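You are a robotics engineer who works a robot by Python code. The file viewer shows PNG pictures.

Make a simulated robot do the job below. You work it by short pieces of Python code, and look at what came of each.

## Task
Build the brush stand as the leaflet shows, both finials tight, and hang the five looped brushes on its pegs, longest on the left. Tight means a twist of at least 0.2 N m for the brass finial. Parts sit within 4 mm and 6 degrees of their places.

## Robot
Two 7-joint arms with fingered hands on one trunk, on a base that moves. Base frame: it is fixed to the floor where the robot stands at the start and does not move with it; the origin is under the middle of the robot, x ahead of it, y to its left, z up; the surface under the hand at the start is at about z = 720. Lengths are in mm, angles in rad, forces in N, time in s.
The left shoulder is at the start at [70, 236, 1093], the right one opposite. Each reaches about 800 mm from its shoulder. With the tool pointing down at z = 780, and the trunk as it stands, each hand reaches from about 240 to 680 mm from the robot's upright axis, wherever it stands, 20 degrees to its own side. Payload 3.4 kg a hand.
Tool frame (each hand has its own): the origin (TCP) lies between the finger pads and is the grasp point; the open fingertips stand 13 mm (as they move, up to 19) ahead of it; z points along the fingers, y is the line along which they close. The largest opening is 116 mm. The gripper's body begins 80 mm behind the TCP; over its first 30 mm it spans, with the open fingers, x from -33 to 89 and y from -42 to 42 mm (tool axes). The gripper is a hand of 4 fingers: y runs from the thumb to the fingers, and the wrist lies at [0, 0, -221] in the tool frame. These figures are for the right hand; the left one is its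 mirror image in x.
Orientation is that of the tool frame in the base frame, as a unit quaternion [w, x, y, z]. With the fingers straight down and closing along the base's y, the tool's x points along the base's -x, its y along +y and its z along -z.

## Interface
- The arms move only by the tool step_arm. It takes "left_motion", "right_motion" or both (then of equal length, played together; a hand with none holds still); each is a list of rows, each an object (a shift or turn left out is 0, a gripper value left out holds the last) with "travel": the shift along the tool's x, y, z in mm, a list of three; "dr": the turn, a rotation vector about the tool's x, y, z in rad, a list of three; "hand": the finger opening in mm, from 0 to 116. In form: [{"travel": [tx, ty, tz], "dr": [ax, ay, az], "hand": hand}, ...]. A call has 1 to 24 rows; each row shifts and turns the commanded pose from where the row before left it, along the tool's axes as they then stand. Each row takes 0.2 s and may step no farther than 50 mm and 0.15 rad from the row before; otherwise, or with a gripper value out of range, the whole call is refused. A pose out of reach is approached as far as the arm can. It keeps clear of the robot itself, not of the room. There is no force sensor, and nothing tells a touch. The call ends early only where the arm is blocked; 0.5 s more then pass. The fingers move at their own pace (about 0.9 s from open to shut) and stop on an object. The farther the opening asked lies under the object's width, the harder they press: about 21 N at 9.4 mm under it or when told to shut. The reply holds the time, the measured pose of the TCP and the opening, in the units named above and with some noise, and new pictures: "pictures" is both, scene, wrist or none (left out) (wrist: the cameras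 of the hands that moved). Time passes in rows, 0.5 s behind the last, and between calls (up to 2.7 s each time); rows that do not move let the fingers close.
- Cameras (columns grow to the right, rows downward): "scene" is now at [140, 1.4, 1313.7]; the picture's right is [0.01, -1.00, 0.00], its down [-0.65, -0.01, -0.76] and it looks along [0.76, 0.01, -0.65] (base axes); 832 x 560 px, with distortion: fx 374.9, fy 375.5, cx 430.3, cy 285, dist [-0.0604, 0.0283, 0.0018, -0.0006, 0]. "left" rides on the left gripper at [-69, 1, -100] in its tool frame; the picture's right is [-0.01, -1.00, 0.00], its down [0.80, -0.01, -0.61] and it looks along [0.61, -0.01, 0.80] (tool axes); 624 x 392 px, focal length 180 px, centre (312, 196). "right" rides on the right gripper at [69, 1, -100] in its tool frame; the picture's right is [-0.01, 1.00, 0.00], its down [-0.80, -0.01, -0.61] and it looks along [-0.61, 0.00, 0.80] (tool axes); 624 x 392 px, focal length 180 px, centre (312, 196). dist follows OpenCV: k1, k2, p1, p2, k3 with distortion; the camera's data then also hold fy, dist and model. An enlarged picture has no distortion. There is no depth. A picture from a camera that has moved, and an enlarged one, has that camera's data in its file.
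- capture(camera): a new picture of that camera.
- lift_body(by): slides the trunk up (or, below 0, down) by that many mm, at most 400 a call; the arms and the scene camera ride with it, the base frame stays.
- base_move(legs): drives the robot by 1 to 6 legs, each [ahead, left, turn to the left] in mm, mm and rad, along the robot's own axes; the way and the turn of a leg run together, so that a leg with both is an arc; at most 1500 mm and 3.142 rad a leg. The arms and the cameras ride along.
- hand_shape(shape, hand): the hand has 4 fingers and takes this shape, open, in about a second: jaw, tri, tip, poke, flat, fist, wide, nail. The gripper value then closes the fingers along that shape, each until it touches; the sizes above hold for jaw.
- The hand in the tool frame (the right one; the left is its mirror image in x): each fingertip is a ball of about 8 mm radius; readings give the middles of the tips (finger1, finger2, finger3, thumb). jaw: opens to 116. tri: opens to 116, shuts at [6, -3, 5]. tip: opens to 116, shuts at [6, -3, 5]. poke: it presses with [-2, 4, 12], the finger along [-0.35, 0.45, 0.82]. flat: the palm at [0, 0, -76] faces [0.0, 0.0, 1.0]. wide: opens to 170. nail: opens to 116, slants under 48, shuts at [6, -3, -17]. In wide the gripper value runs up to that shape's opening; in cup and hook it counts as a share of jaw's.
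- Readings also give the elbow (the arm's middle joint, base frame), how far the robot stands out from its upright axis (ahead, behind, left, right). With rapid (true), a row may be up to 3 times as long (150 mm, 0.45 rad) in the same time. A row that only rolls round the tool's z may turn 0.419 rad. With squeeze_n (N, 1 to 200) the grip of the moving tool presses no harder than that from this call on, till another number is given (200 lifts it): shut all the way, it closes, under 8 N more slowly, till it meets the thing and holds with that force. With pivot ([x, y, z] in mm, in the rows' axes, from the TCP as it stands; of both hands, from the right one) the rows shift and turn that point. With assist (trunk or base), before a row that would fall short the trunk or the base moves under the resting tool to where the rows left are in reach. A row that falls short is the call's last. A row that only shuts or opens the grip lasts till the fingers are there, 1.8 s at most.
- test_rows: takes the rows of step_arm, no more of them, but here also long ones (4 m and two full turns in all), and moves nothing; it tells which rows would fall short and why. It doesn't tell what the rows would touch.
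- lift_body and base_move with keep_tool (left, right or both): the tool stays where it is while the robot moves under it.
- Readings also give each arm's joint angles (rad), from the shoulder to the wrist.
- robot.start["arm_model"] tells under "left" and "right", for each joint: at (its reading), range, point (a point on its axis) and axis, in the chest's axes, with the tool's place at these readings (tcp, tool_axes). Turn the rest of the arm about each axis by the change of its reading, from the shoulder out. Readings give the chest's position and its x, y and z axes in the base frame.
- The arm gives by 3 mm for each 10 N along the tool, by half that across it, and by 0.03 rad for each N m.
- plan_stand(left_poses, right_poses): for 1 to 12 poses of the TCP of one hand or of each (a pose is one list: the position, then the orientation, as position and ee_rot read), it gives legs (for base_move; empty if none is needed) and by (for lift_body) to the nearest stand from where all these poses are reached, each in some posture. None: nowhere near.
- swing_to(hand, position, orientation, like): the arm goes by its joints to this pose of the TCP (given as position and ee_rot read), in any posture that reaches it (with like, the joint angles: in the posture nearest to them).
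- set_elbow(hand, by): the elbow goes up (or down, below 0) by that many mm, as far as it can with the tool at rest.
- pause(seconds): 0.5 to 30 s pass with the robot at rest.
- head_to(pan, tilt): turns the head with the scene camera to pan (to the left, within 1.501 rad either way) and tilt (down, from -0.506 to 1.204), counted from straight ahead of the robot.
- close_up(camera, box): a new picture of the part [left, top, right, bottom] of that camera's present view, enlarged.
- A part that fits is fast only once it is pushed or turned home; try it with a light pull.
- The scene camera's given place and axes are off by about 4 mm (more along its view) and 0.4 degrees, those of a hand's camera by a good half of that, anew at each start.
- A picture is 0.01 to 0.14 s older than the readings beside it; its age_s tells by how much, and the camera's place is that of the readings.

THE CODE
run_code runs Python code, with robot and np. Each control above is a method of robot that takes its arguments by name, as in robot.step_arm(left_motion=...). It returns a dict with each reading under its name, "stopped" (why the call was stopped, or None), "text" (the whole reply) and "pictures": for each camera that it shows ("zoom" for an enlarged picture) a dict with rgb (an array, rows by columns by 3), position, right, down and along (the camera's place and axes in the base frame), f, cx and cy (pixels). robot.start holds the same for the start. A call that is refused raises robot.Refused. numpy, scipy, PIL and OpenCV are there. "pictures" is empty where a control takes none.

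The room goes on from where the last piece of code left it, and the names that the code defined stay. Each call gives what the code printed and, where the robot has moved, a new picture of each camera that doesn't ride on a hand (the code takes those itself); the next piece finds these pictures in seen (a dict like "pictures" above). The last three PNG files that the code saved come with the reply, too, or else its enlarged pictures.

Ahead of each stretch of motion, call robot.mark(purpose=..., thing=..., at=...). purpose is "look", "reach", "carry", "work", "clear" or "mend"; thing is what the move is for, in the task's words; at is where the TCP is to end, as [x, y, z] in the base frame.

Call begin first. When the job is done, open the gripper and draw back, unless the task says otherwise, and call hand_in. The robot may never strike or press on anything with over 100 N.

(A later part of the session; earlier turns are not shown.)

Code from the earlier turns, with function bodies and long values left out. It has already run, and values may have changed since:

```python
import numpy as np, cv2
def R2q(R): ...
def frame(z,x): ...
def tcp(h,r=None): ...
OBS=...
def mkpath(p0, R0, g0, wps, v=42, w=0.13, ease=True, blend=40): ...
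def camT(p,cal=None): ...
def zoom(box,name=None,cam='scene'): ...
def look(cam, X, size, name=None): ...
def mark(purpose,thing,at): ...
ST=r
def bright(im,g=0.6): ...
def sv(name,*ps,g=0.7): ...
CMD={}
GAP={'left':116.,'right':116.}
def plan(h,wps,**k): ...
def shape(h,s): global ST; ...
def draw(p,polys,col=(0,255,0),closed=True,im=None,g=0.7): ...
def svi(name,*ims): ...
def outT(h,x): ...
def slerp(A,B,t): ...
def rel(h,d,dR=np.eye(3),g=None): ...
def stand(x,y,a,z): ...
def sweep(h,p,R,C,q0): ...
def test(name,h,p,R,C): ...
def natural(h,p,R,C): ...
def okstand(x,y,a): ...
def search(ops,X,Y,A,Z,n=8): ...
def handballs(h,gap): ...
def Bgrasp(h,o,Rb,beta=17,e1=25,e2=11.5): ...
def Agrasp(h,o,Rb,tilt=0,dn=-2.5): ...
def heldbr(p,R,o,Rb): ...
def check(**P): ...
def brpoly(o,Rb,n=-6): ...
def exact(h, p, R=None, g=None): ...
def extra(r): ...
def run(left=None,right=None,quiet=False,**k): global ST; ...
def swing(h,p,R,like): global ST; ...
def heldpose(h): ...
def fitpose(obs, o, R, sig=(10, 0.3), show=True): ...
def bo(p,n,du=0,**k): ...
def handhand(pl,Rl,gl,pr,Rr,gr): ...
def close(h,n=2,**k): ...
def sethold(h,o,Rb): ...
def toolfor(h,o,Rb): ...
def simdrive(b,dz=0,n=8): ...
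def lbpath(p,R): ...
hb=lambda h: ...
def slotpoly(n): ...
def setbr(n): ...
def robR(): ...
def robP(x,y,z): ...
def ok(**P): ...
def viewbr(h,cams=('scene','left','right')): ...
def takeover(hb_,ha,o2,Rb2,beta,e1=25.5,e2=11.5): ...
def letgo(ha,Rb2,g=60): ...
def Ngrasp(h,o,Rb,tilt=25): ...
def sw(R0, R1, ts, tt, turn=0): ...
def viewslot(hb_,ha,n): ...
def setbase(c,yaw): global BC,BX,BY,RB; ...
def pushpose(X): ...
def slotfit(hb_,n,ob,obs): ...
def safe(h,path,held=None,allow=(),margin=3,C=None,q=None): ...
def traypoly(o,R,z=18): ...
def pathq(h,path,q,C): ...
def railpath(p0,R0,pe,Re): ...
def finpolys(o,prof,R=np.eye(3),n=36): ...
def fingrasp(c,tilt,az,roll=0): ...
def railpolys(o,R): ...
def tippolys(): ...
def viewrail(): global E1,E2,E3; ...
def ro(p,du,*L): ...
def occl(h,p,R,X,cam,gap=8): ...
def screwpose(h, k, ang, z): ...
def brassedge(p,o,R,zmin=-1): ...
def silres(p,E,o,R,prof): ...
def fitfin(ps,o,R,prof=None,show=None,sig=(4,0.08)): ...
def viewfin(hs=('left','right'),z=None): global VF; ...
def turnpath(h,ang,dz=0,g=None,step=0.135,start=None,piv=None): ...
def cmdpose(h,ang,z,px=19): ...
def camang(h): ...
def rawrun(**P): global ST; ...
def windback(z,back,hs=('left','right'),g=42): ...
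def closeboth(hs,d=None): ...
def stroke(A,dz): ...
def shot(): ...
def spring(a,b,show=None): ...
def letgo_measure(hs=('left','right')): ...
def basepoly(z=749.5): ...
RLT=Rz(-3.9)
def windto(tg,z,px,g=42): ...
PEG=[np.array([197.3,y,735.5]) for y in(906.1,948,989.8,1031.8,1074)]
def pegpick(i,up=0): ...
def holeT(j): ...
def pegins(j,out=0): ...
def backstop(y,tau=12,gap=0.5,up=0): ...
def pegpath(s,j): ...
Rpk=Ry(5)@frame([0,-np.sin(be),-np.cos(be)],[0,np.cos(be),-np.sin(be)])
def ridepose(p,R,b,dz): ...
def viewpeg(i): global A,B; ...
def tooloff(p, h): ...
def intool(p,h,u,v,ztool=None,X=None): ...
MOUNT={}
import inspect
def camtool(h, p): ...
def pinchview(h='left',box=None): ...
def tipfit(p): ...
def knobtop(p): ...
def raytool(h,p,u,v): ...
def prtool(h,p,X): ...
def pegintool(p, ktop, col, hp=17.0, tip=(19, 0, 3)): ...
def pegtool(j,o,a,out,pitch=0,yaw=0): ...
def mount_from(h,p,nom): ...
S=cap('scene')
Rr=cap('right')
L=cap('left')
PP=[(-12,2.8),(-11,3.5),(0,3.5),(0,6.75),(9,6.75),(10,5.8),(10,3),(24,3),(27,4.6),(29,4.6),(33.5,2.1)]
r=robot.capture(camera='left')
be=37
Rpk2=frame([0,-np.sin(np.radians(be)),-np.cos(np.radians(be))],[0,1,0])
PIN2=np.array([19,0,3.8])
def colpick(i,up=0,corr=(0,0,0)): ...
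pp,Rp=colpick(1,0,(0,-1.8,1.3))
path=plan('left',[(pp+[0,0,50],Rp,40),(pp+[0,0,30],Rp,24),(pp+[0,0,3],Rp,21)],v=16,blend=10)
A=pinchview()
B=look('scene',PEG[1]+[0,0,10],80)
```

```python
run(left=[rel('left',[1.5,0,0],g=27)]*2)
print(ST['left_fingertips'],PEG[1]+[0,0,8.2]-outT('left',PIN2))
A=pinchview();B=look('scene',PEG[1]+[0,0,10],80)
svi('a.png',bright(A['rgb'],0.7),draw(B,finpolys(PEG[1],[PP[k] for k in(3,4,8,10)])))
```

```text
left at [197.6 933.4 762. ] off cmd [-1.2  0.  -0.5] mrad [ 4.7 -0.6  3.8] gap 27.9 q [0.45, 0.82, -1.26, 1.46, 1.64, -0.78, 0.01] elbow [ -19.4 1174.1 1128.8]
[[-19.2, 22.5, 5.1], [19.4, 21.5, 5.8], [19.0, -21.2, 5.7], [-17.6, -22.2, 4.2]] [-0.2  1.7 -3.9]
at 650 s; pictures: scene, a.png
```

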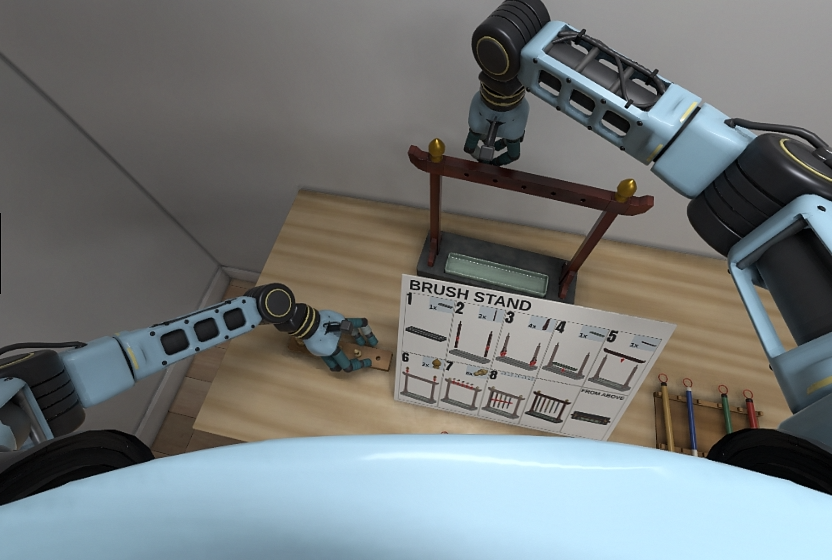

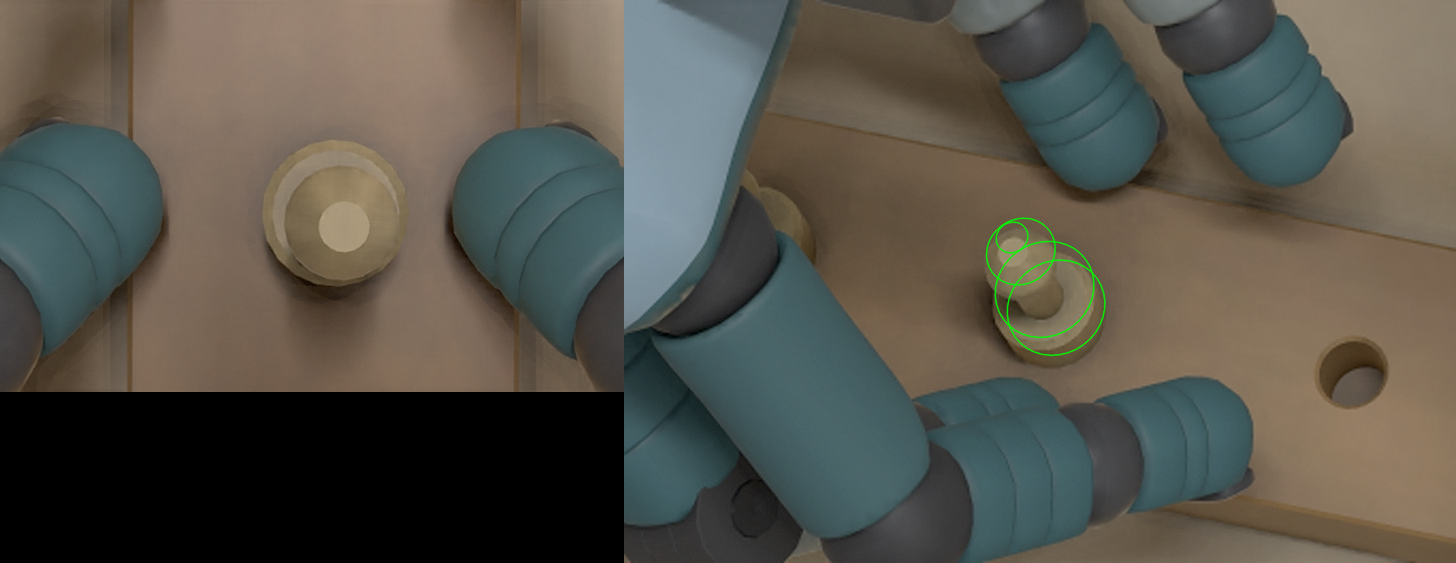

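```python
def balls(h,p,r=8):
    out=[];c=camT(p)[0]
    for t in ST[h+'_fingertips']:
        X=outT(h,np.array(t,float));Rb=frame(X-c,[1,0,0.1]);out+=finpolys(X,[(0,r)],Rb)
    return out
run(left=plan('left',[rel('left',[-2.3,0,-3.2],g=21)],v=2))
print(ST['left_fingertips'],PEG[1]+[0,0,8.2]-outT('left',PIN2))
A=pinchview();B=look('scene',PEG[1]+[0,0,10],80)
svi('a.png',bright(A['rgb'],0.7),draw(B,finpolys(PEG[1]+[-1.3,0,0],[PP[k] for k in(3,4,8,10)])+balls('left',B)))
```

```text
left at [196.2 934.7 761.3] off cmd [-0.3  1.4  2. ] mrad [ 6.6 -1.   3.9] gap 21.3 q [0.45, 0.82, -1.26, 1.45, 1.64, -0.78, 0.01] elbow [ -22.8 1168.  1125.4]
[[-19.5, 15.0, 3.3], [18.3, 18.9, 5.2], [19.4, -19.2, 5.1], [-18.0, -17.6, 4.0]] [ 1.1  0.3 -3.2]
at 651 s; pictures: scene, a.png
```

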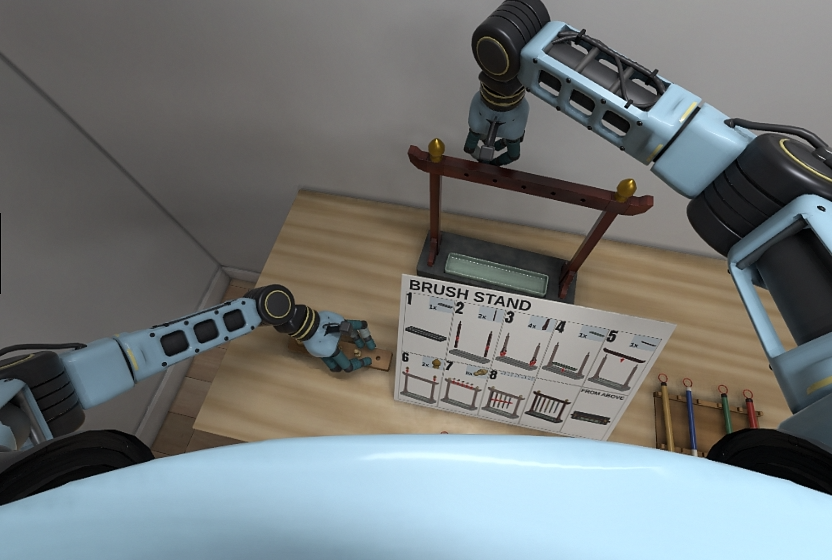

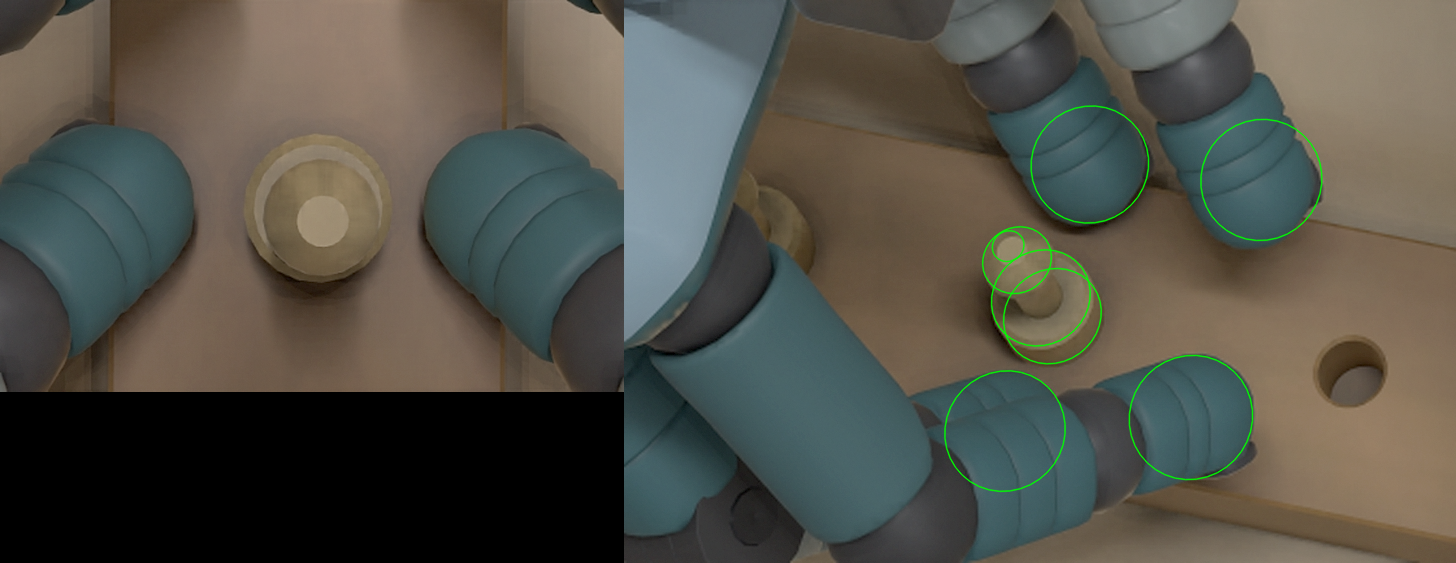

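```python
run(left=[rel('left',[-0.5,0.3,2.2],g=21),rel('left',[-0.5,0.3,2.2],g=21)],squeeze_n=5)
print(ST['left_fingertips'],PEG[1]+[0,0,8.2]-outT('left',PIN2))
A=pinchview()
sv('a.png',A)
```

```text
left at [196.8 934.5 761.9] off cmd [0.8 0.9 0.4] mrad [ 6.6 -1.   3.9] gap 21.1 q [0.45, 0.82, -1.26, 1.46, 1.64, -0.78, 0.01] elbow [ -24.1 1171.6 1125.5]
[[-19.0, 18.2, 5.3], [18.3, 18.9, 5.2], [18.8, -19.1, 4.7], [-17.0, -18.9, 4.3]] [ 0.5  0.5 -3.8]
at 651 s; pictures: scene, a.png
```

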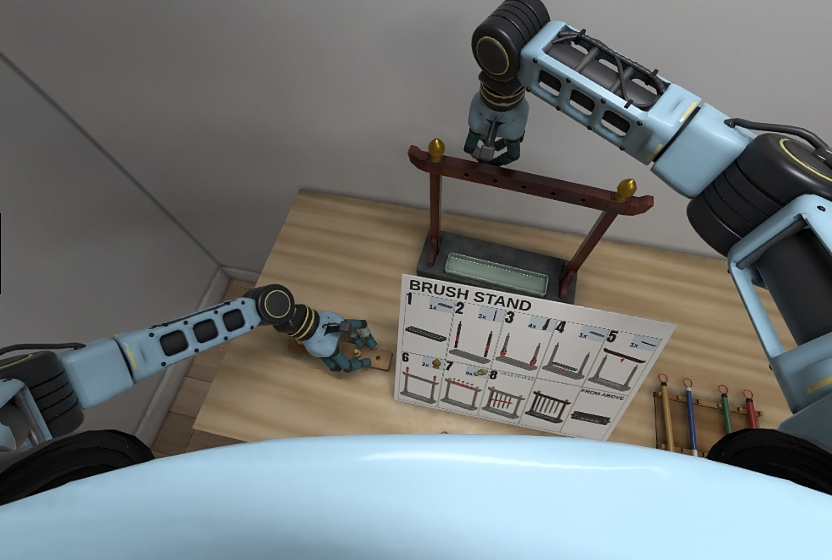

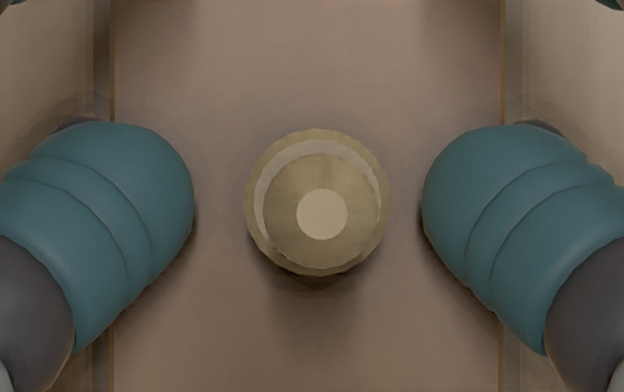

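```python
def meas(p):
    im=cv2.GaussianBlur(p['rgb'].astype(np.float32),(0,0),1.5)
    teal=((im[...,1]-im[...,0])>6)&((im[...,2]-im[...,0])>6);teal[:70]=False
    tops=[]
    for a,b in((100,300),(320,520)):
        m=teal[:,a:b];tops.append(int(np.argmax(m.sum(1)>12)))
    u,v,c=knobtop(p)
    yel=(im[...,1]/np.maximum(im[...,0],1)>0.82)&(im[...,2]/np.maximum(im[...,1],1)<0.78)
    col=yel[:,u-30:u+10].mean(1)>0.5;idx=np.nonzero(col[60:340])[0]+60
    return dict(tops=tops,knob=(int(u),int(v),c),col=(int(idx.min()),int(idx.max())) if len(idx) else None)
print(meas(A))
run(left=[rel('left',[-0.5,-0.7,0],g=17)],quiet=True,squeeze_n=5)
run(left=[(*CMD['left'],0)],squeeze_n=5)
ims=[]
for k in range(3):
    print(ST['time'],ST['left_finger_gap'],ST['left_fingertips']);A=pinchview();print(meas(A));ims.append(A)
    if k<2: ST=robot.pause(seconds=1.0)
sv('a.png',*ims)
```

```text
{'tops': [123, 126], 'knob': (320, 215, 100), 'col': (129, 237)}
left at [196.2 934.5 761.9] off cmd [0.7 1.5 0.4] mrad [ 8.2 -2.6  6.5] gap 19.5 q [0.45, 0.82, -1.26, 1.46, 1.64, -0.78, 0.01] elbow [ -21.7 1173.1 1124.2]
657.1 19.5 [[-18.5, 9.6, 2.1], [18.3, 18.9, 5.2], [19.6, -18.0, 5.1], [-17.5, -14.2, 2.5]]
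{'tops': [123, 126], 'knob': (312, 216, 95), 'col': (130, 238)}
658.3 19.5 [[-18.5, 9.6, 2.1], [18.3, 18.9, 5.2], [19.6, -18.0, 5.1], [-17.5, -14.2, 2.5]]
{'tops': [123, 126], 'knob': (312, 216, 92), 'col': (131, 238)}
659.5 19.5 [[-18.5, 9.6, 2.1], [18.3, 18.9, 5.2], [19.6, -18.0, 5.1], [-17.5, -14.2, 2.5]]
{'tops': [123, 126], 'knob': (312, 216, 94), 'col': (130, 238)}
at 660 s; pictures: scene, a.png
```

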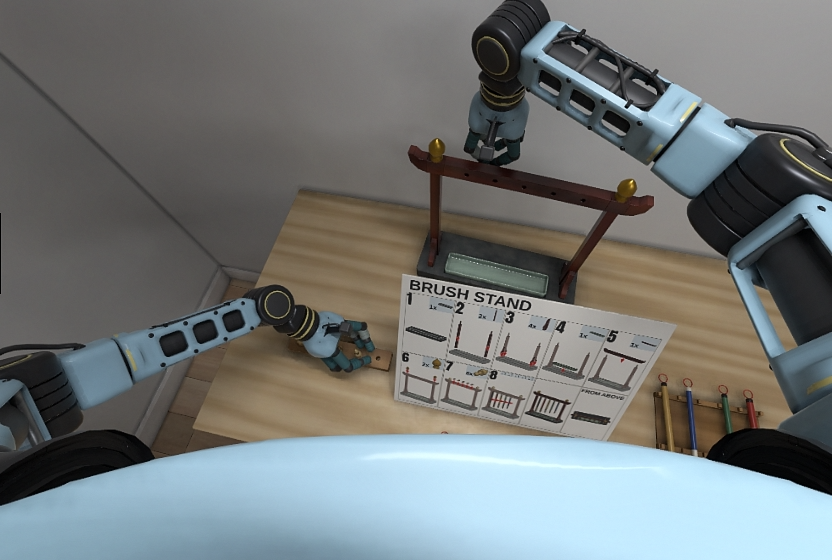

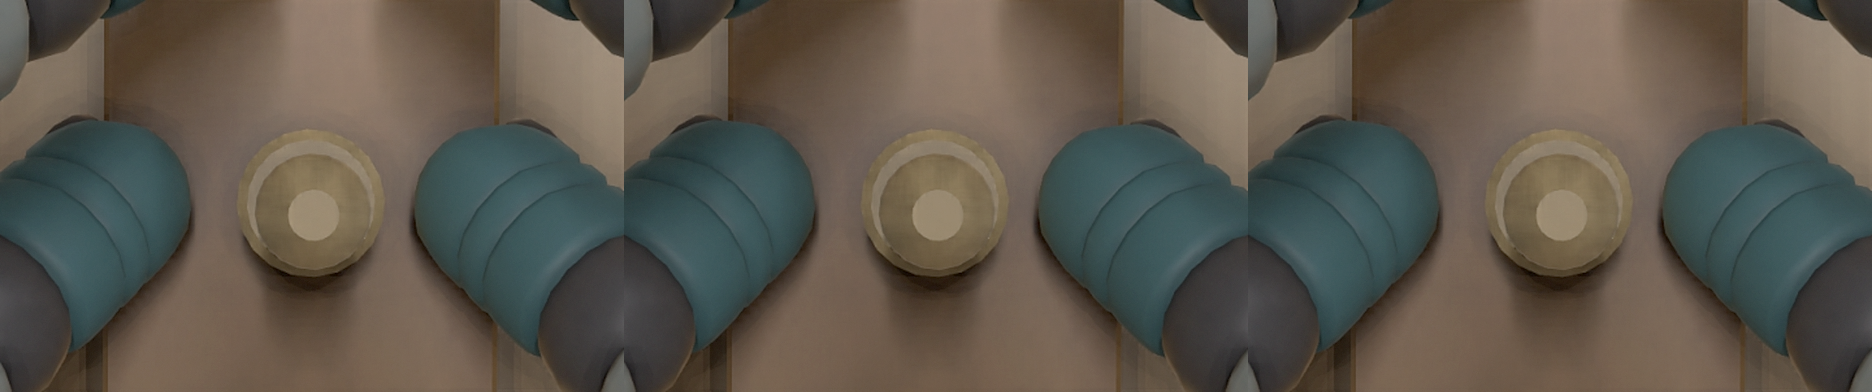

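```python
run(left=[rel('left',[0,0,1],g=22),rel('left',[0,0,3],g=22),rel('left',[0,0,3],g=18.5)],squeeze_n=5)
print(ST['time'],ST['left_finger_gap'],ST['left_fingertips'],PEG[1]+[0,0,8.2]-outT('left',PIN2));A=pinchview();print(meas(A))
B=look('scene',PEG[1]+[0,0,10],80)
sv('a.png',A,B)
```

```text
left at [195.3 933.6 763.6] off cmd [-0.2  0.6 -0.9] mrad [ 6.4 -1.6  2.1] gap 19.1 q [0.45, 0.83, -1.26, 1.48, 1.64, -0.78, 0.02] elbow [ -25.7 1174.1 1128.3]
663.0 19.1 [[-18.8, 16.5, 4.6], [19.5, 20.4, 5.0], [18.9, -16.6, 4.5], [-17.7, -16.8, 5.4]] [ 2.   1.5 -5.5]
{'tops': [121, 127], 'knob': (306, 226, 100), 'col': (140, 247)}
at 663 s; pictures: scene, a.png
```

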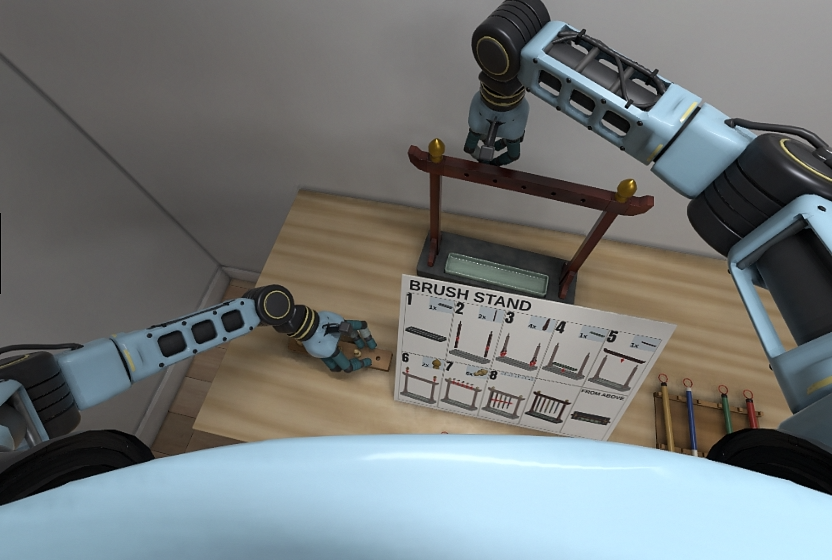

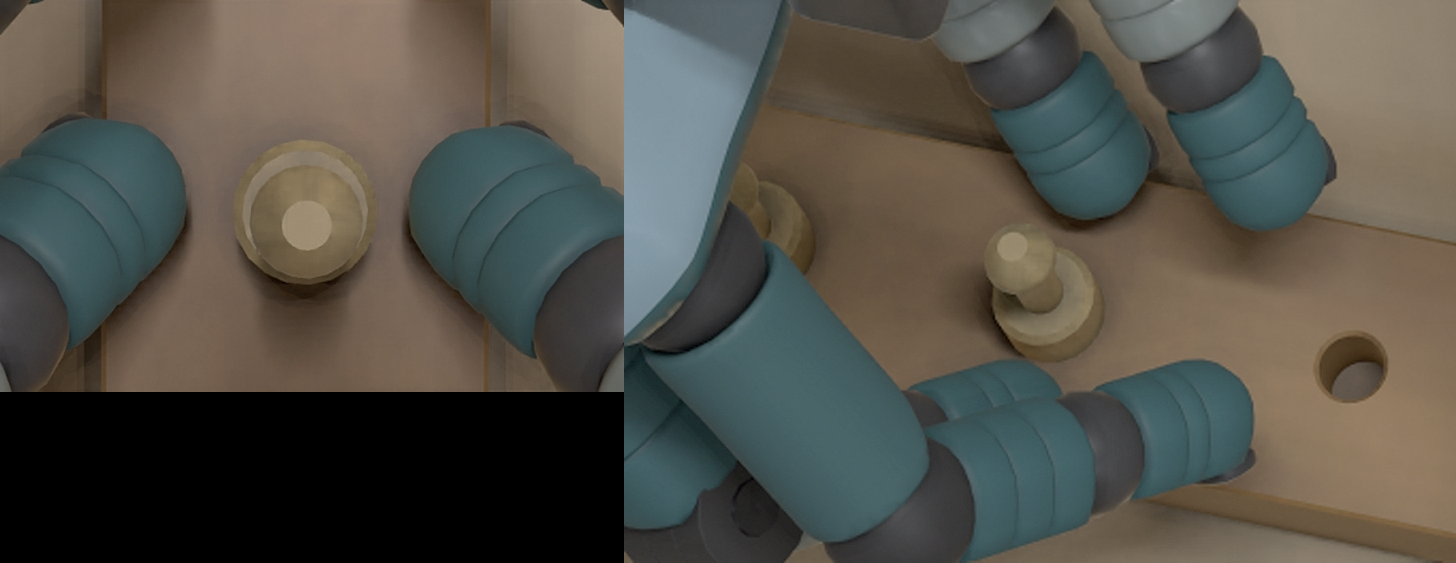

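```python
for i in range(5): PEG[i]=np.array([PEG[i][0]-0.7,PEG[i][1],740.5])
PP=[(-12,2.8),(-11,3.5),(0,3.5),(0,6.9),(9,6.9),(10,5.9),(10,3),(24,3),(27,4.6),(29,4.6),(33.5,2.1)]
run(left=[rel('left',[0.3,0.3,4],g=22),rel('left',[0.6,0.6,9],g=18),rel('left',[0.7,0.7,11.2],g=14)],squeeze_n=6)
print(ST['time'],ST['left_finger_gap'],ST['left_fingertips'],outT('left',np.array([19,0,3.]))-PEG[1]);A=pinchview();print(meas(A))
B=look('scene',PEG[1]+[0,0,10],80)
sv('a.png',A,B)
```

```text
left at [196.3 934.9 773.4] off cmd [ 0.1  1.3 -2.3] mrad [ 4.7 -0.6  3.8] gap 13.0 q [0.46, 0.85, -1.26, 1.52, 1.62, -0.79, 0.06] elbow [ -29.  1175.9 1133.3]
664.2 13.0 [[-19.6, 13.3, 4.6], [19.8, 13.4, 3.7], [18.4, -12.6, 3.8], [-18.0, -14.3, 4.2]] [-0.3  0.3 19.1]
{'tops': [127, 129], 'knob': (312, 209, 103), 'col': (140, 230)}
at 664 s; pictures: scene, a.png
```

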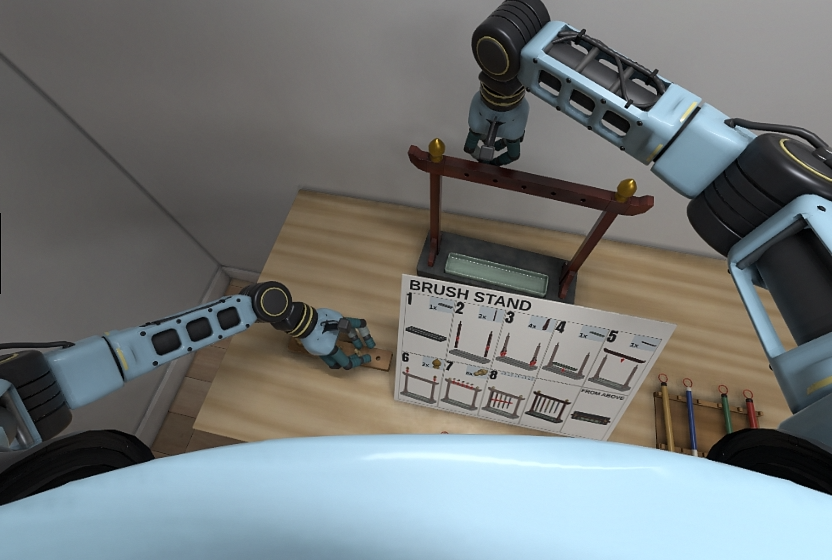

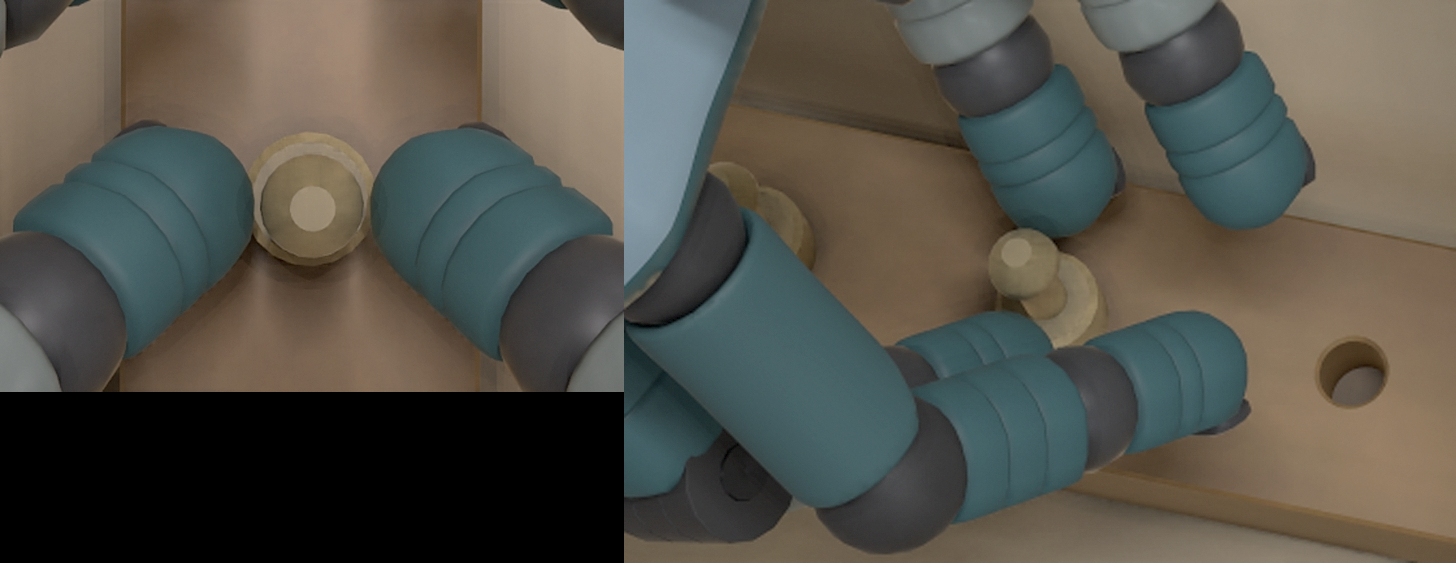

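```python
def neckv(m): return m['knob'][1]-7
run(left=[rel('left',[0,-1.4,-0.8],g=14)]*2,quiet=True)
A=pinchview();m=meas(A);print(m)
if abs(neckv(m)-213)>5:
    run(left=[rel('left',[0,(neckv(m)-213)/10.1,0],g=14)]*2,quiet=True);A=pinchview();m=meas(A);print(m)
ims=[A]
if abs(neckv(m)-213)<=6:
    run(left=[(*CMD['left'],0)],squeeze_n=6)
    for k in range(2):
        print(ST['time'],ST['left_finger_gap'],ST['left_fingertips']);A=pinchview();print(meas(A));ims.append(A)
        if k<1: ST=robot.pause(seconds=2.0)
sv('a.png',*ims)
```

```text
{'tops': [123, 126], 'knob': (314, 213, 97), 'col': (143, 233)}
{'tops': [123, 126], 'knob': (315, 229, 92), 'col': (157, 249)}
at 665 s; pictures: scene, a.png
```

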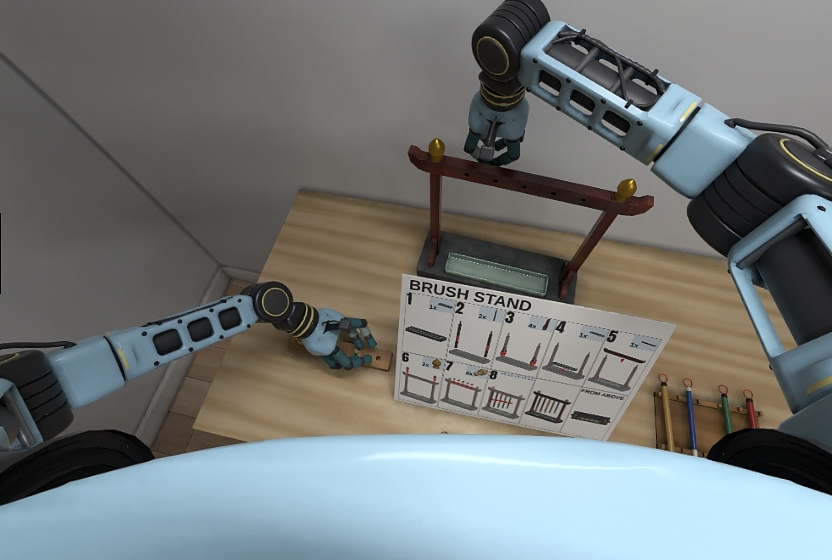

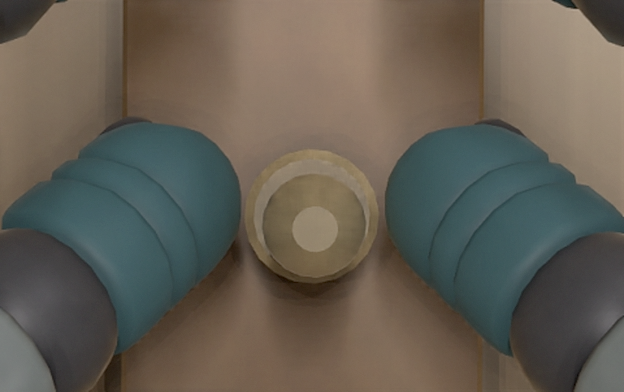

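```python
run(left=[rel('left',[0,0.5,0],g=0)],squeeze_n=6)
ims=[]
for k in range(3):
    print(ST['time'],ST['left_finger_gap'],ST['left_fingertips']);A=pinchview();print(meas(A));ims.append(A)
    if k<2: ST=robot.pause(seconds=1.0)
sv('a.png',*ims)
```

```text
left at [195.3 933.6 773.3] off cmd [-0.9  1.5 -1.6] mrad [ 4.7 -0.6  3.8] gap 0.2 q [0.46, 0.85, -1.26, 1.52, 1.62, -0.79, 0.06] elbow [ -24.6 1178.4 1132.2]
666.5 0.2 [[-19.4, 6.5, 4.0], [18.2, 7.9, 5.0], [19.6, -8.6, 5.2], [-18.1, -6.0, 4.1]]
{'tops': [124, 125], 'knob': (314, 239, 94), 'col': (159, 261)}
667.5 0.3 [[-19.4, 6.5, 4.0], [18.2, 7.9, 5.0], [18.9, -7.7, 5.6], [-18.1, -6.0, 4.1]]
{'tops': [124, 125], 'knob': (314, 241, 89), 'col': (163, 262)}
668.5 0.3 [[-19.4, 6.5, 4.0], [18.2, 7.9, 5.0], [18.9, -7.7, 5.6], [-18.1, -6.0, 4.1]]
{'tops': [124, 125], 'knob': (314, 241, 92), 'col': (160, 262)}
at 668 s; pictures: scene, a.png
```

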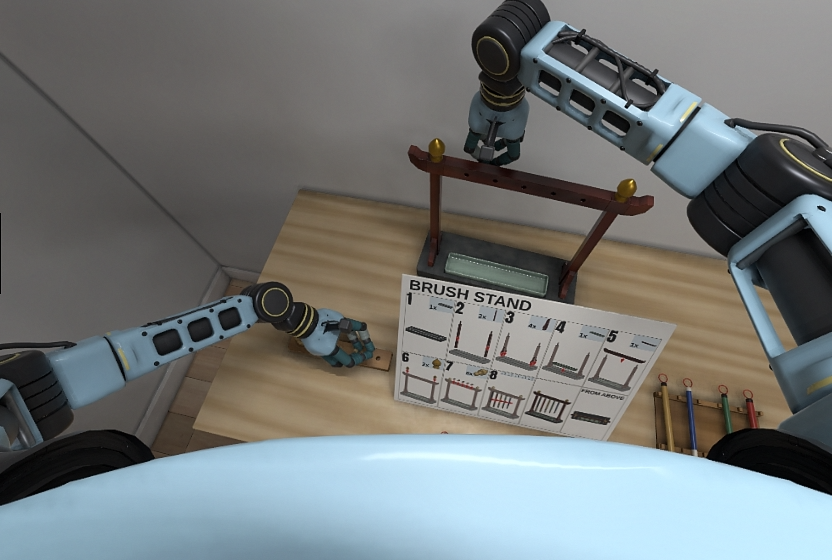

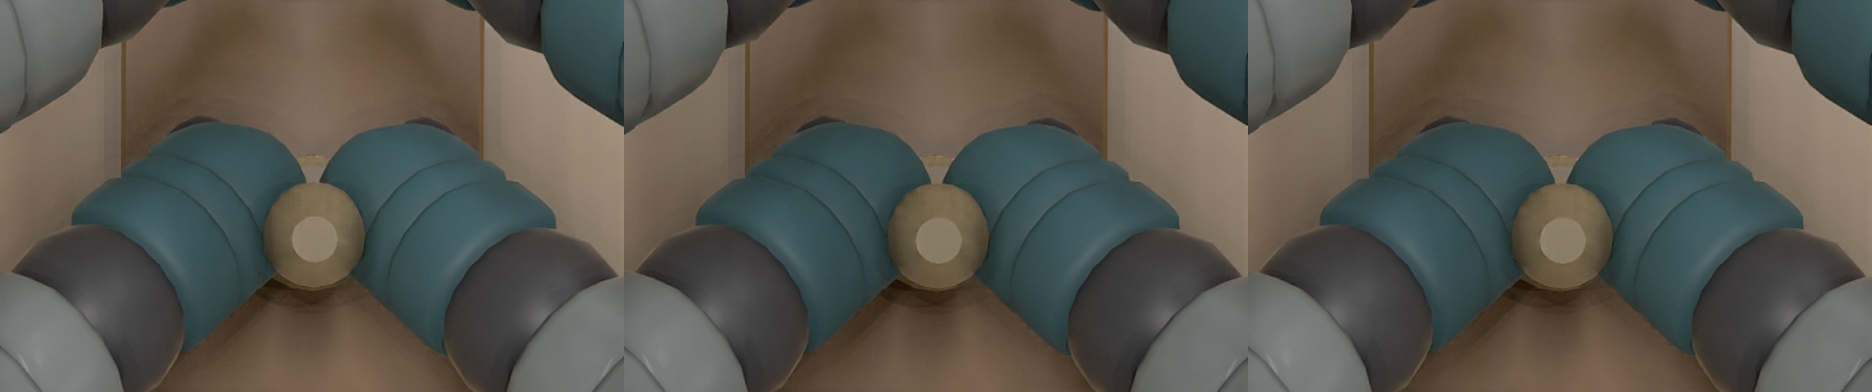

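```python
run(left=[rel('left',[0,0.5,0],g=12),rel('left',[0,2.2,-0.3],g=12),rel('left',[0,2.2,-0.3],g=12)],quiet=True)
A=pinchview();m=meas(A);print(m,ST['left_fingertips'])
if abs(neckv(m)-204)>4:
    run(left=[rel('left',[0,(neckv(m)-204)/10.1*0.8,0],g=12)]*2,quiet=True);A=pinchview();m=meas(A);print(m)
print(outT('left',np.array([19,0,5.]))-PEG[1])
sv('a.png',A)
```

```text
{'tops': [124, 126], 'knob': (306, 219, 101), 'col': (149, 240)} [[-20.1, 14.7, 5.3], [18.9, 16.3, 4.7], [19.5, -13.8, 5.2], [-18.9, -13.7, 3.9]]
{'tops': [124, 126], 'knob': (303, 212, 97), 'col': (141, 233)}
[-1.  -0.5 18.8]
at 670 s; pictures: scene, a.png
```

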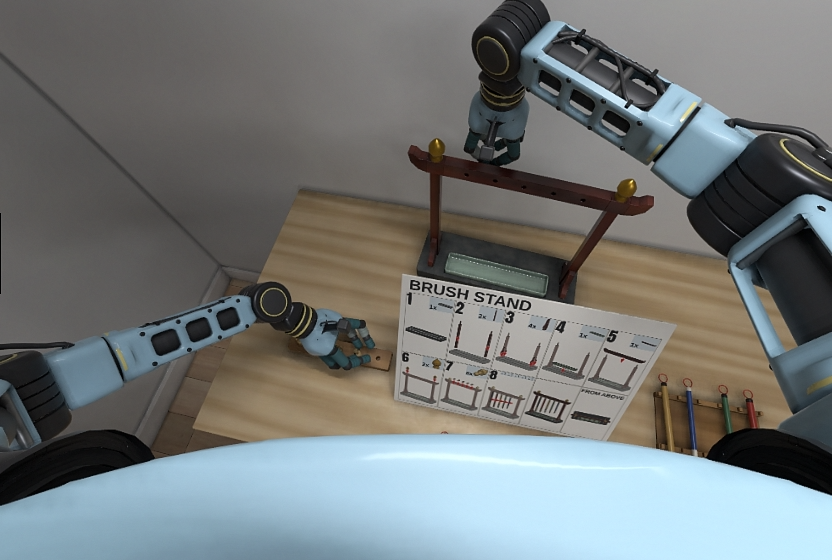

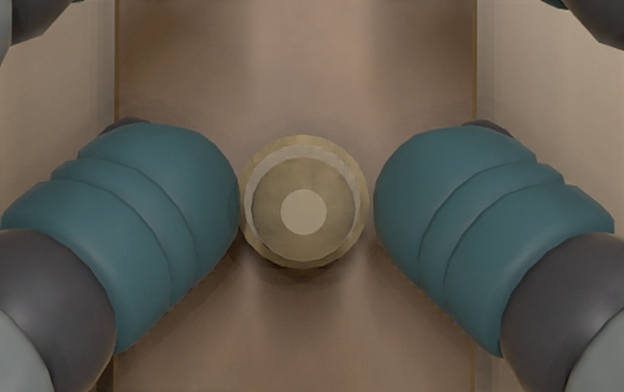

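```python
run(left=[rel('left',[0.6,0,0],g=0)],squeeze_n=6)
print(ST['time'],ST['left_finger_gap'],ST['left_fingertips']);A0=pinchview();print(meas(A0))
mark('carry','second peg',pegins(0)[0])
run(left=plan('left',[rel('left',[0,0,7])],v=4),squeeze_n=6)
ims=[A0]
for k in range(2):
    print(ST['time'],ST['left_finger_gap'],ST['left_fingertips']);A=pinchview();print(meas(A));ims.append(A)
    if k<1: ST=robot.pause(seconds=2.0)
sv('a.png',*ims)
sv('b.png',look('scene',PEG[1]+[0,0,16],80))
```

```text
left at [196.5 936.  773.4] off cmd [-0.3  1.1 -1.2] mrad [ 4.7 -0.6  3.8] gap 0.2 q [0.46, 0.85, -1.26, 1.51, 1.63, -0.79, 0.05] elbow [ -25.  1177.7 1130.7]
671.6 0.2 [[-19.1, 5.2, 4.5], [18.5, 8.9, 5.2], [19.0, -8.2, 3.7], [-18.3, -7.1, 3.1]]
{'tops': [124, 124], 'knob': (309, 208, 110), 'col': (139, 230)}
left at [197.1 935.5 781.7] off cmd [0.3 0.6 0.1] mrad [ 4.7 -0.6  3.8] gap 0.2 q [0.46, 0.87, -1.25, 1.55, 1.62, -0.8, 0.07] elbow [ -27.3 1180.8 1135.2]
672.9 0.2 [[-19.1, 5.2, 4.5], [18.5, 8.9, 5.2], [19.0, -8.2, 3.7], [-18.3, -7.1, 3.1]]
{'tops': [124, 124], 'knob': (309, 208, 104), 'col': (139, 232)}
674.9 0.2 [[-19.1, 5.2, 4.5], [18.5, 8.9, 5.2], [19.0, -8.2, 3.7], [-18.3, -7.1, 3.1]]
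{'tops': [124, 124], 'knob': (309, 208, 99), 'col': (139, 231)}
at 675 s; pictures: scene, a.png, b.png
```

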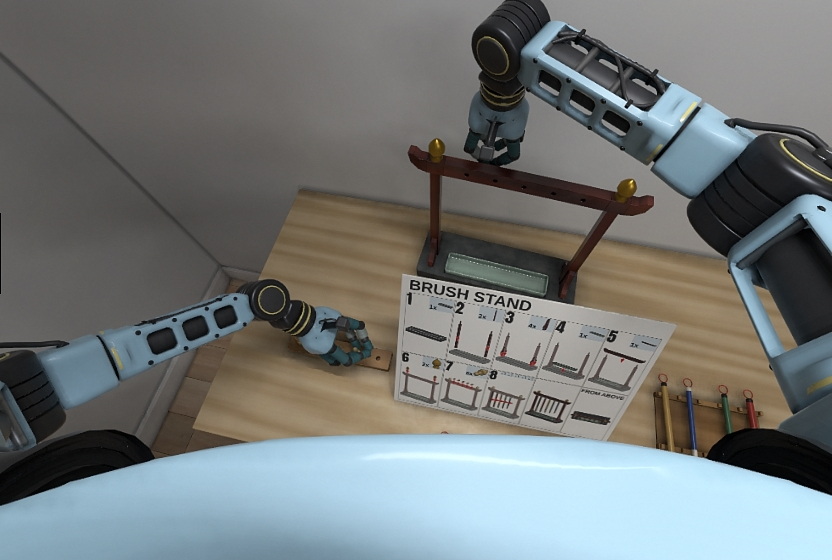

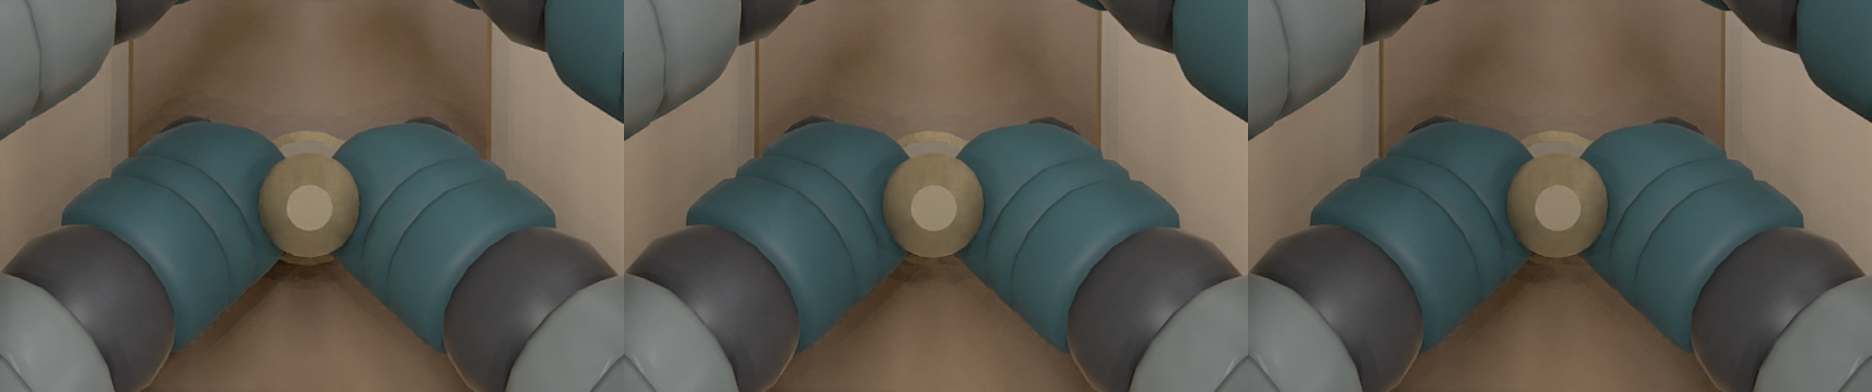

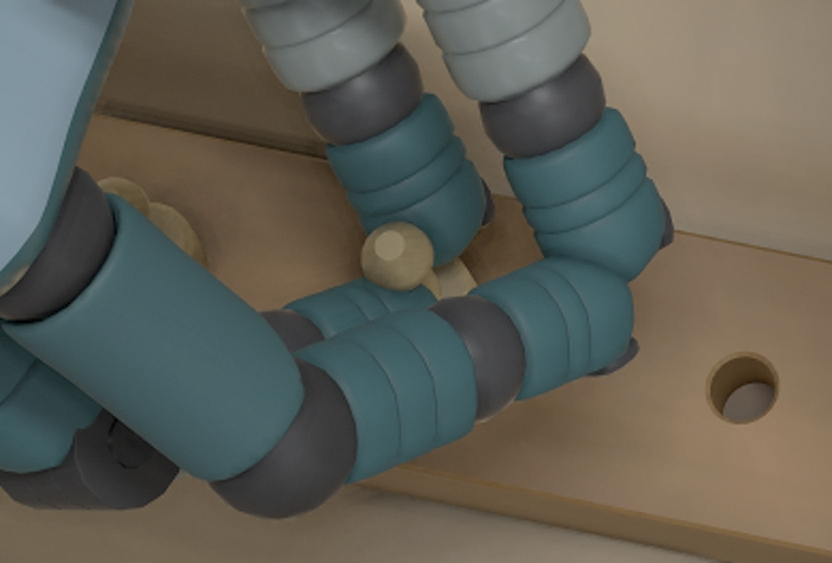

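```python
def pegintool(p,ktop,col,hp=18.0,tip=(19,0,4.8)):
    c,d1=raytool('left',p,*ktop);_,d2=raytool('left',p,*col)
    D=np.linalg.norm(np.array(tip)-c)
    k=c+d1*(D-(33.5-hp));cc=c+d2*(D+(hp-9));a=(cc-k)/np.linalg.norm(cc-k)
    return cc+9*a,a
d=MOUNT['left'][1]@np.array([(311.5-304.2)/1400.1,(202-164.8)/1400.1,1])
MOUNT['left']=(np.array([19,0,4.8])-d*138.1,MOUNT['left'][1])
o,a=pegintool(A,(309,208),(307,198));print(o,np.round(a,3).tolist())
def heldpeg(o,a): return np.array([[*(o-a*z),r] for z,r in[(-9,3.8),(-3,3.8),(5,7.5),(17,3.5),(28.5,5)]])
PEGH=heldpeg(o,a)
OBS['holder']=([196.6,990,730],np.eye(3),[20,106,10.5])
def setpegs(idx):
    for k in list(OBS):
        if k.startswith('pegs'): del OBS[k]
    for i in idx: OBS['pegs%d'%i]=(PEG[i]+[0,0,17],np.eye(3),[7,7,17])
setpegs([2,3,4])
pe,Re=pegtool(0,o,a,26,1)
p0,R0=CMD['left']
mid=np.array([318,905,1022.])
path1=mkpath(p0,R0,0,[(p0+[0,0,30],R0,0),(p0*[1,1,0]+[20,5,890],slerp(R0,Re,0.15),0),(mid,slerp(R0,Re,0.8),0)],v=32,w=0.11)
q=safe('left',path1,held=PEGH,allow=('held-holder',))
path2=mkpath(mid,slerp(R0,Re,0.8),0,[(pe+[-35,35,14],slerp(R0,Re,0.97),0),(pe,Re,0)],v=28,w=0.11)
safe('left',path2,held=PEGH,q=q)
run(left=path1,squeeze_n=6)
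A1=pinchview();m=meas(A1);print(m,ST['left_fingertips'])
sv('a.png',A1)
```

```text
[29.7  0.3 19.3] [0.598, -0.003, 0.801]
left 14 rows; ik err 0.2 q [0.42, 1.15, -1.12, 2.09, 1.12, 0.07, -0.03] q2max 1.21 elbow [ -65.4 1221.8 1190.3] {'hand-leaf': (32, 10), 'hand-pegs2': (27, 0), 'held-table': (33, 0), 'held-holder': (12, 0), 'held-pegs2': (28, 0)}
left 7 rows; ik err 0.1 q [0.37, 0.54, -1.03, 1.73, 0.94, 0.09, -0.34] q2max 1.08 elbow [  -5.7 1112.4 1083.4] {'hand-leaf': (9, 5), 'held-railon': (13, 6)}
left at [ 316.8  906.2 1021.4] off cmd [-1.2  1.2 -0.6] mrad [ 1.7 -3.2  3. ] gap 0.2 q [0.34, 1.14, -1.05, 2.09, 1.02, 0.05, 0.03] elbow [ -70.8 1220.8 1184.7]
{'tops': [123, 123], 'knob': (282, 189, 108), 'col': (168, 241)} [[-19.1, 5.2, 4.5], [18.5, 8.9, 5.2], [18.4, -7.9, 4.6], [-18.3, -7.1, 3.1]]
at 679 s; pictures: scene, a.png
```

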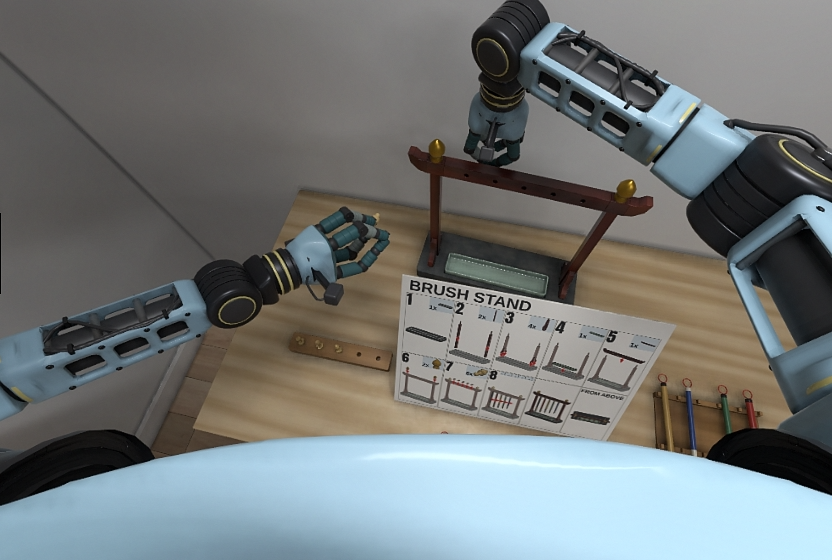

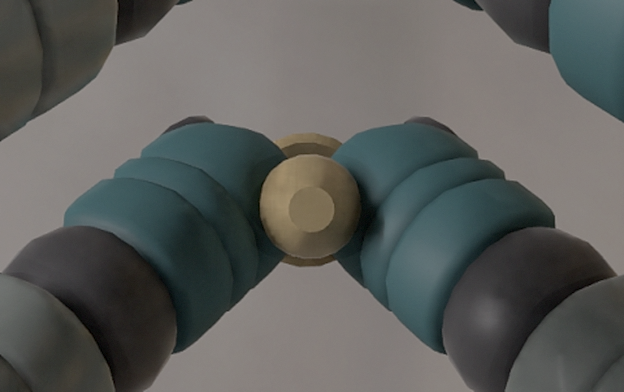

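```python
o,a=pegintool(A1,(311,209),(308,199));PEGH=heldpeg(o,a)
pe,Re=pegtool(0,o,a,22,2)
path2=plan('left',[(pe+[-35,35,14],slerp(CMD['left'][1],Re,0.9),0),(pe,Re,0)],v=26,w=0.11)
safe('left',path2,held=PEGH,allow=('held-railon',))
run(left=path2,squeeze_n=6)
def pegworld(): pm,Rm=tcp('left');return pm+Rm@o,Rm@a
def pegpolys(ow,aw,ks=(0,1,3,4,8,10)): return finpolys(ow,[PP[k] for k in ks],frame(-aw,[0,0,1.]) if abs(aw[2])<0.9 else frame(-aw,[1,0,0.]))
def holepolys(js=range(5),r=4.3): return [finpolys(holeT(j),[(0,r)],frame(RLT[:,0],[0,0,1.]))[0] for j in js]
def viewins(j):
    global A,L,Rr,S
    A=pinchview();L=look('left',holeT(j)+RLT@[0,-72,0],170);ow,aw=pegworld()
    Rr=look('right',holeT(j)-[10,0,0],60);S=look('scene',holeT(j)-[14,0,0],70)
    print('collar - hole (rail axes)',RLT.T@(ow-holeT(j)),'axis',np.round(RLT.T@aw,3).tolist())
    svi('a.png',bright(A['rgb'],0.6),draw(L,holepolys()))
    svi('b.png',*[draw(p,holepolys()+pegpolys(ow,aw),g=0.6) for p in(Rr,S)])
viewins(0)
```

```text
left 8 rows; ik err 0.2 q [0.36, 0.52, -1.01, 1.72, 0.82, 0.05, -0.22] q2max 1.08 elbow [  -5.3 1108.8 1082.7] {'hand-leaf': (12, 5), 'hand-railon': (31, 7), 'held-railon': (9, 7)}
left at [ 398.1  779.  1027.7] off cmd [-0.1  1.6  0.1] mrad [0.9 1.5 7.5] gap 0.2 q [0.33, 0.52, -0.97, 1.74, 0.78, 0.04, -0.2] elbow [  -9.4 1104.5 1080.2]
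collar - hole (rail axes) [-22.3   1.8   0.1] axis [0.999, 0.007, -0.036]
at 681 s; pictures: scene, a.png, b.png
```

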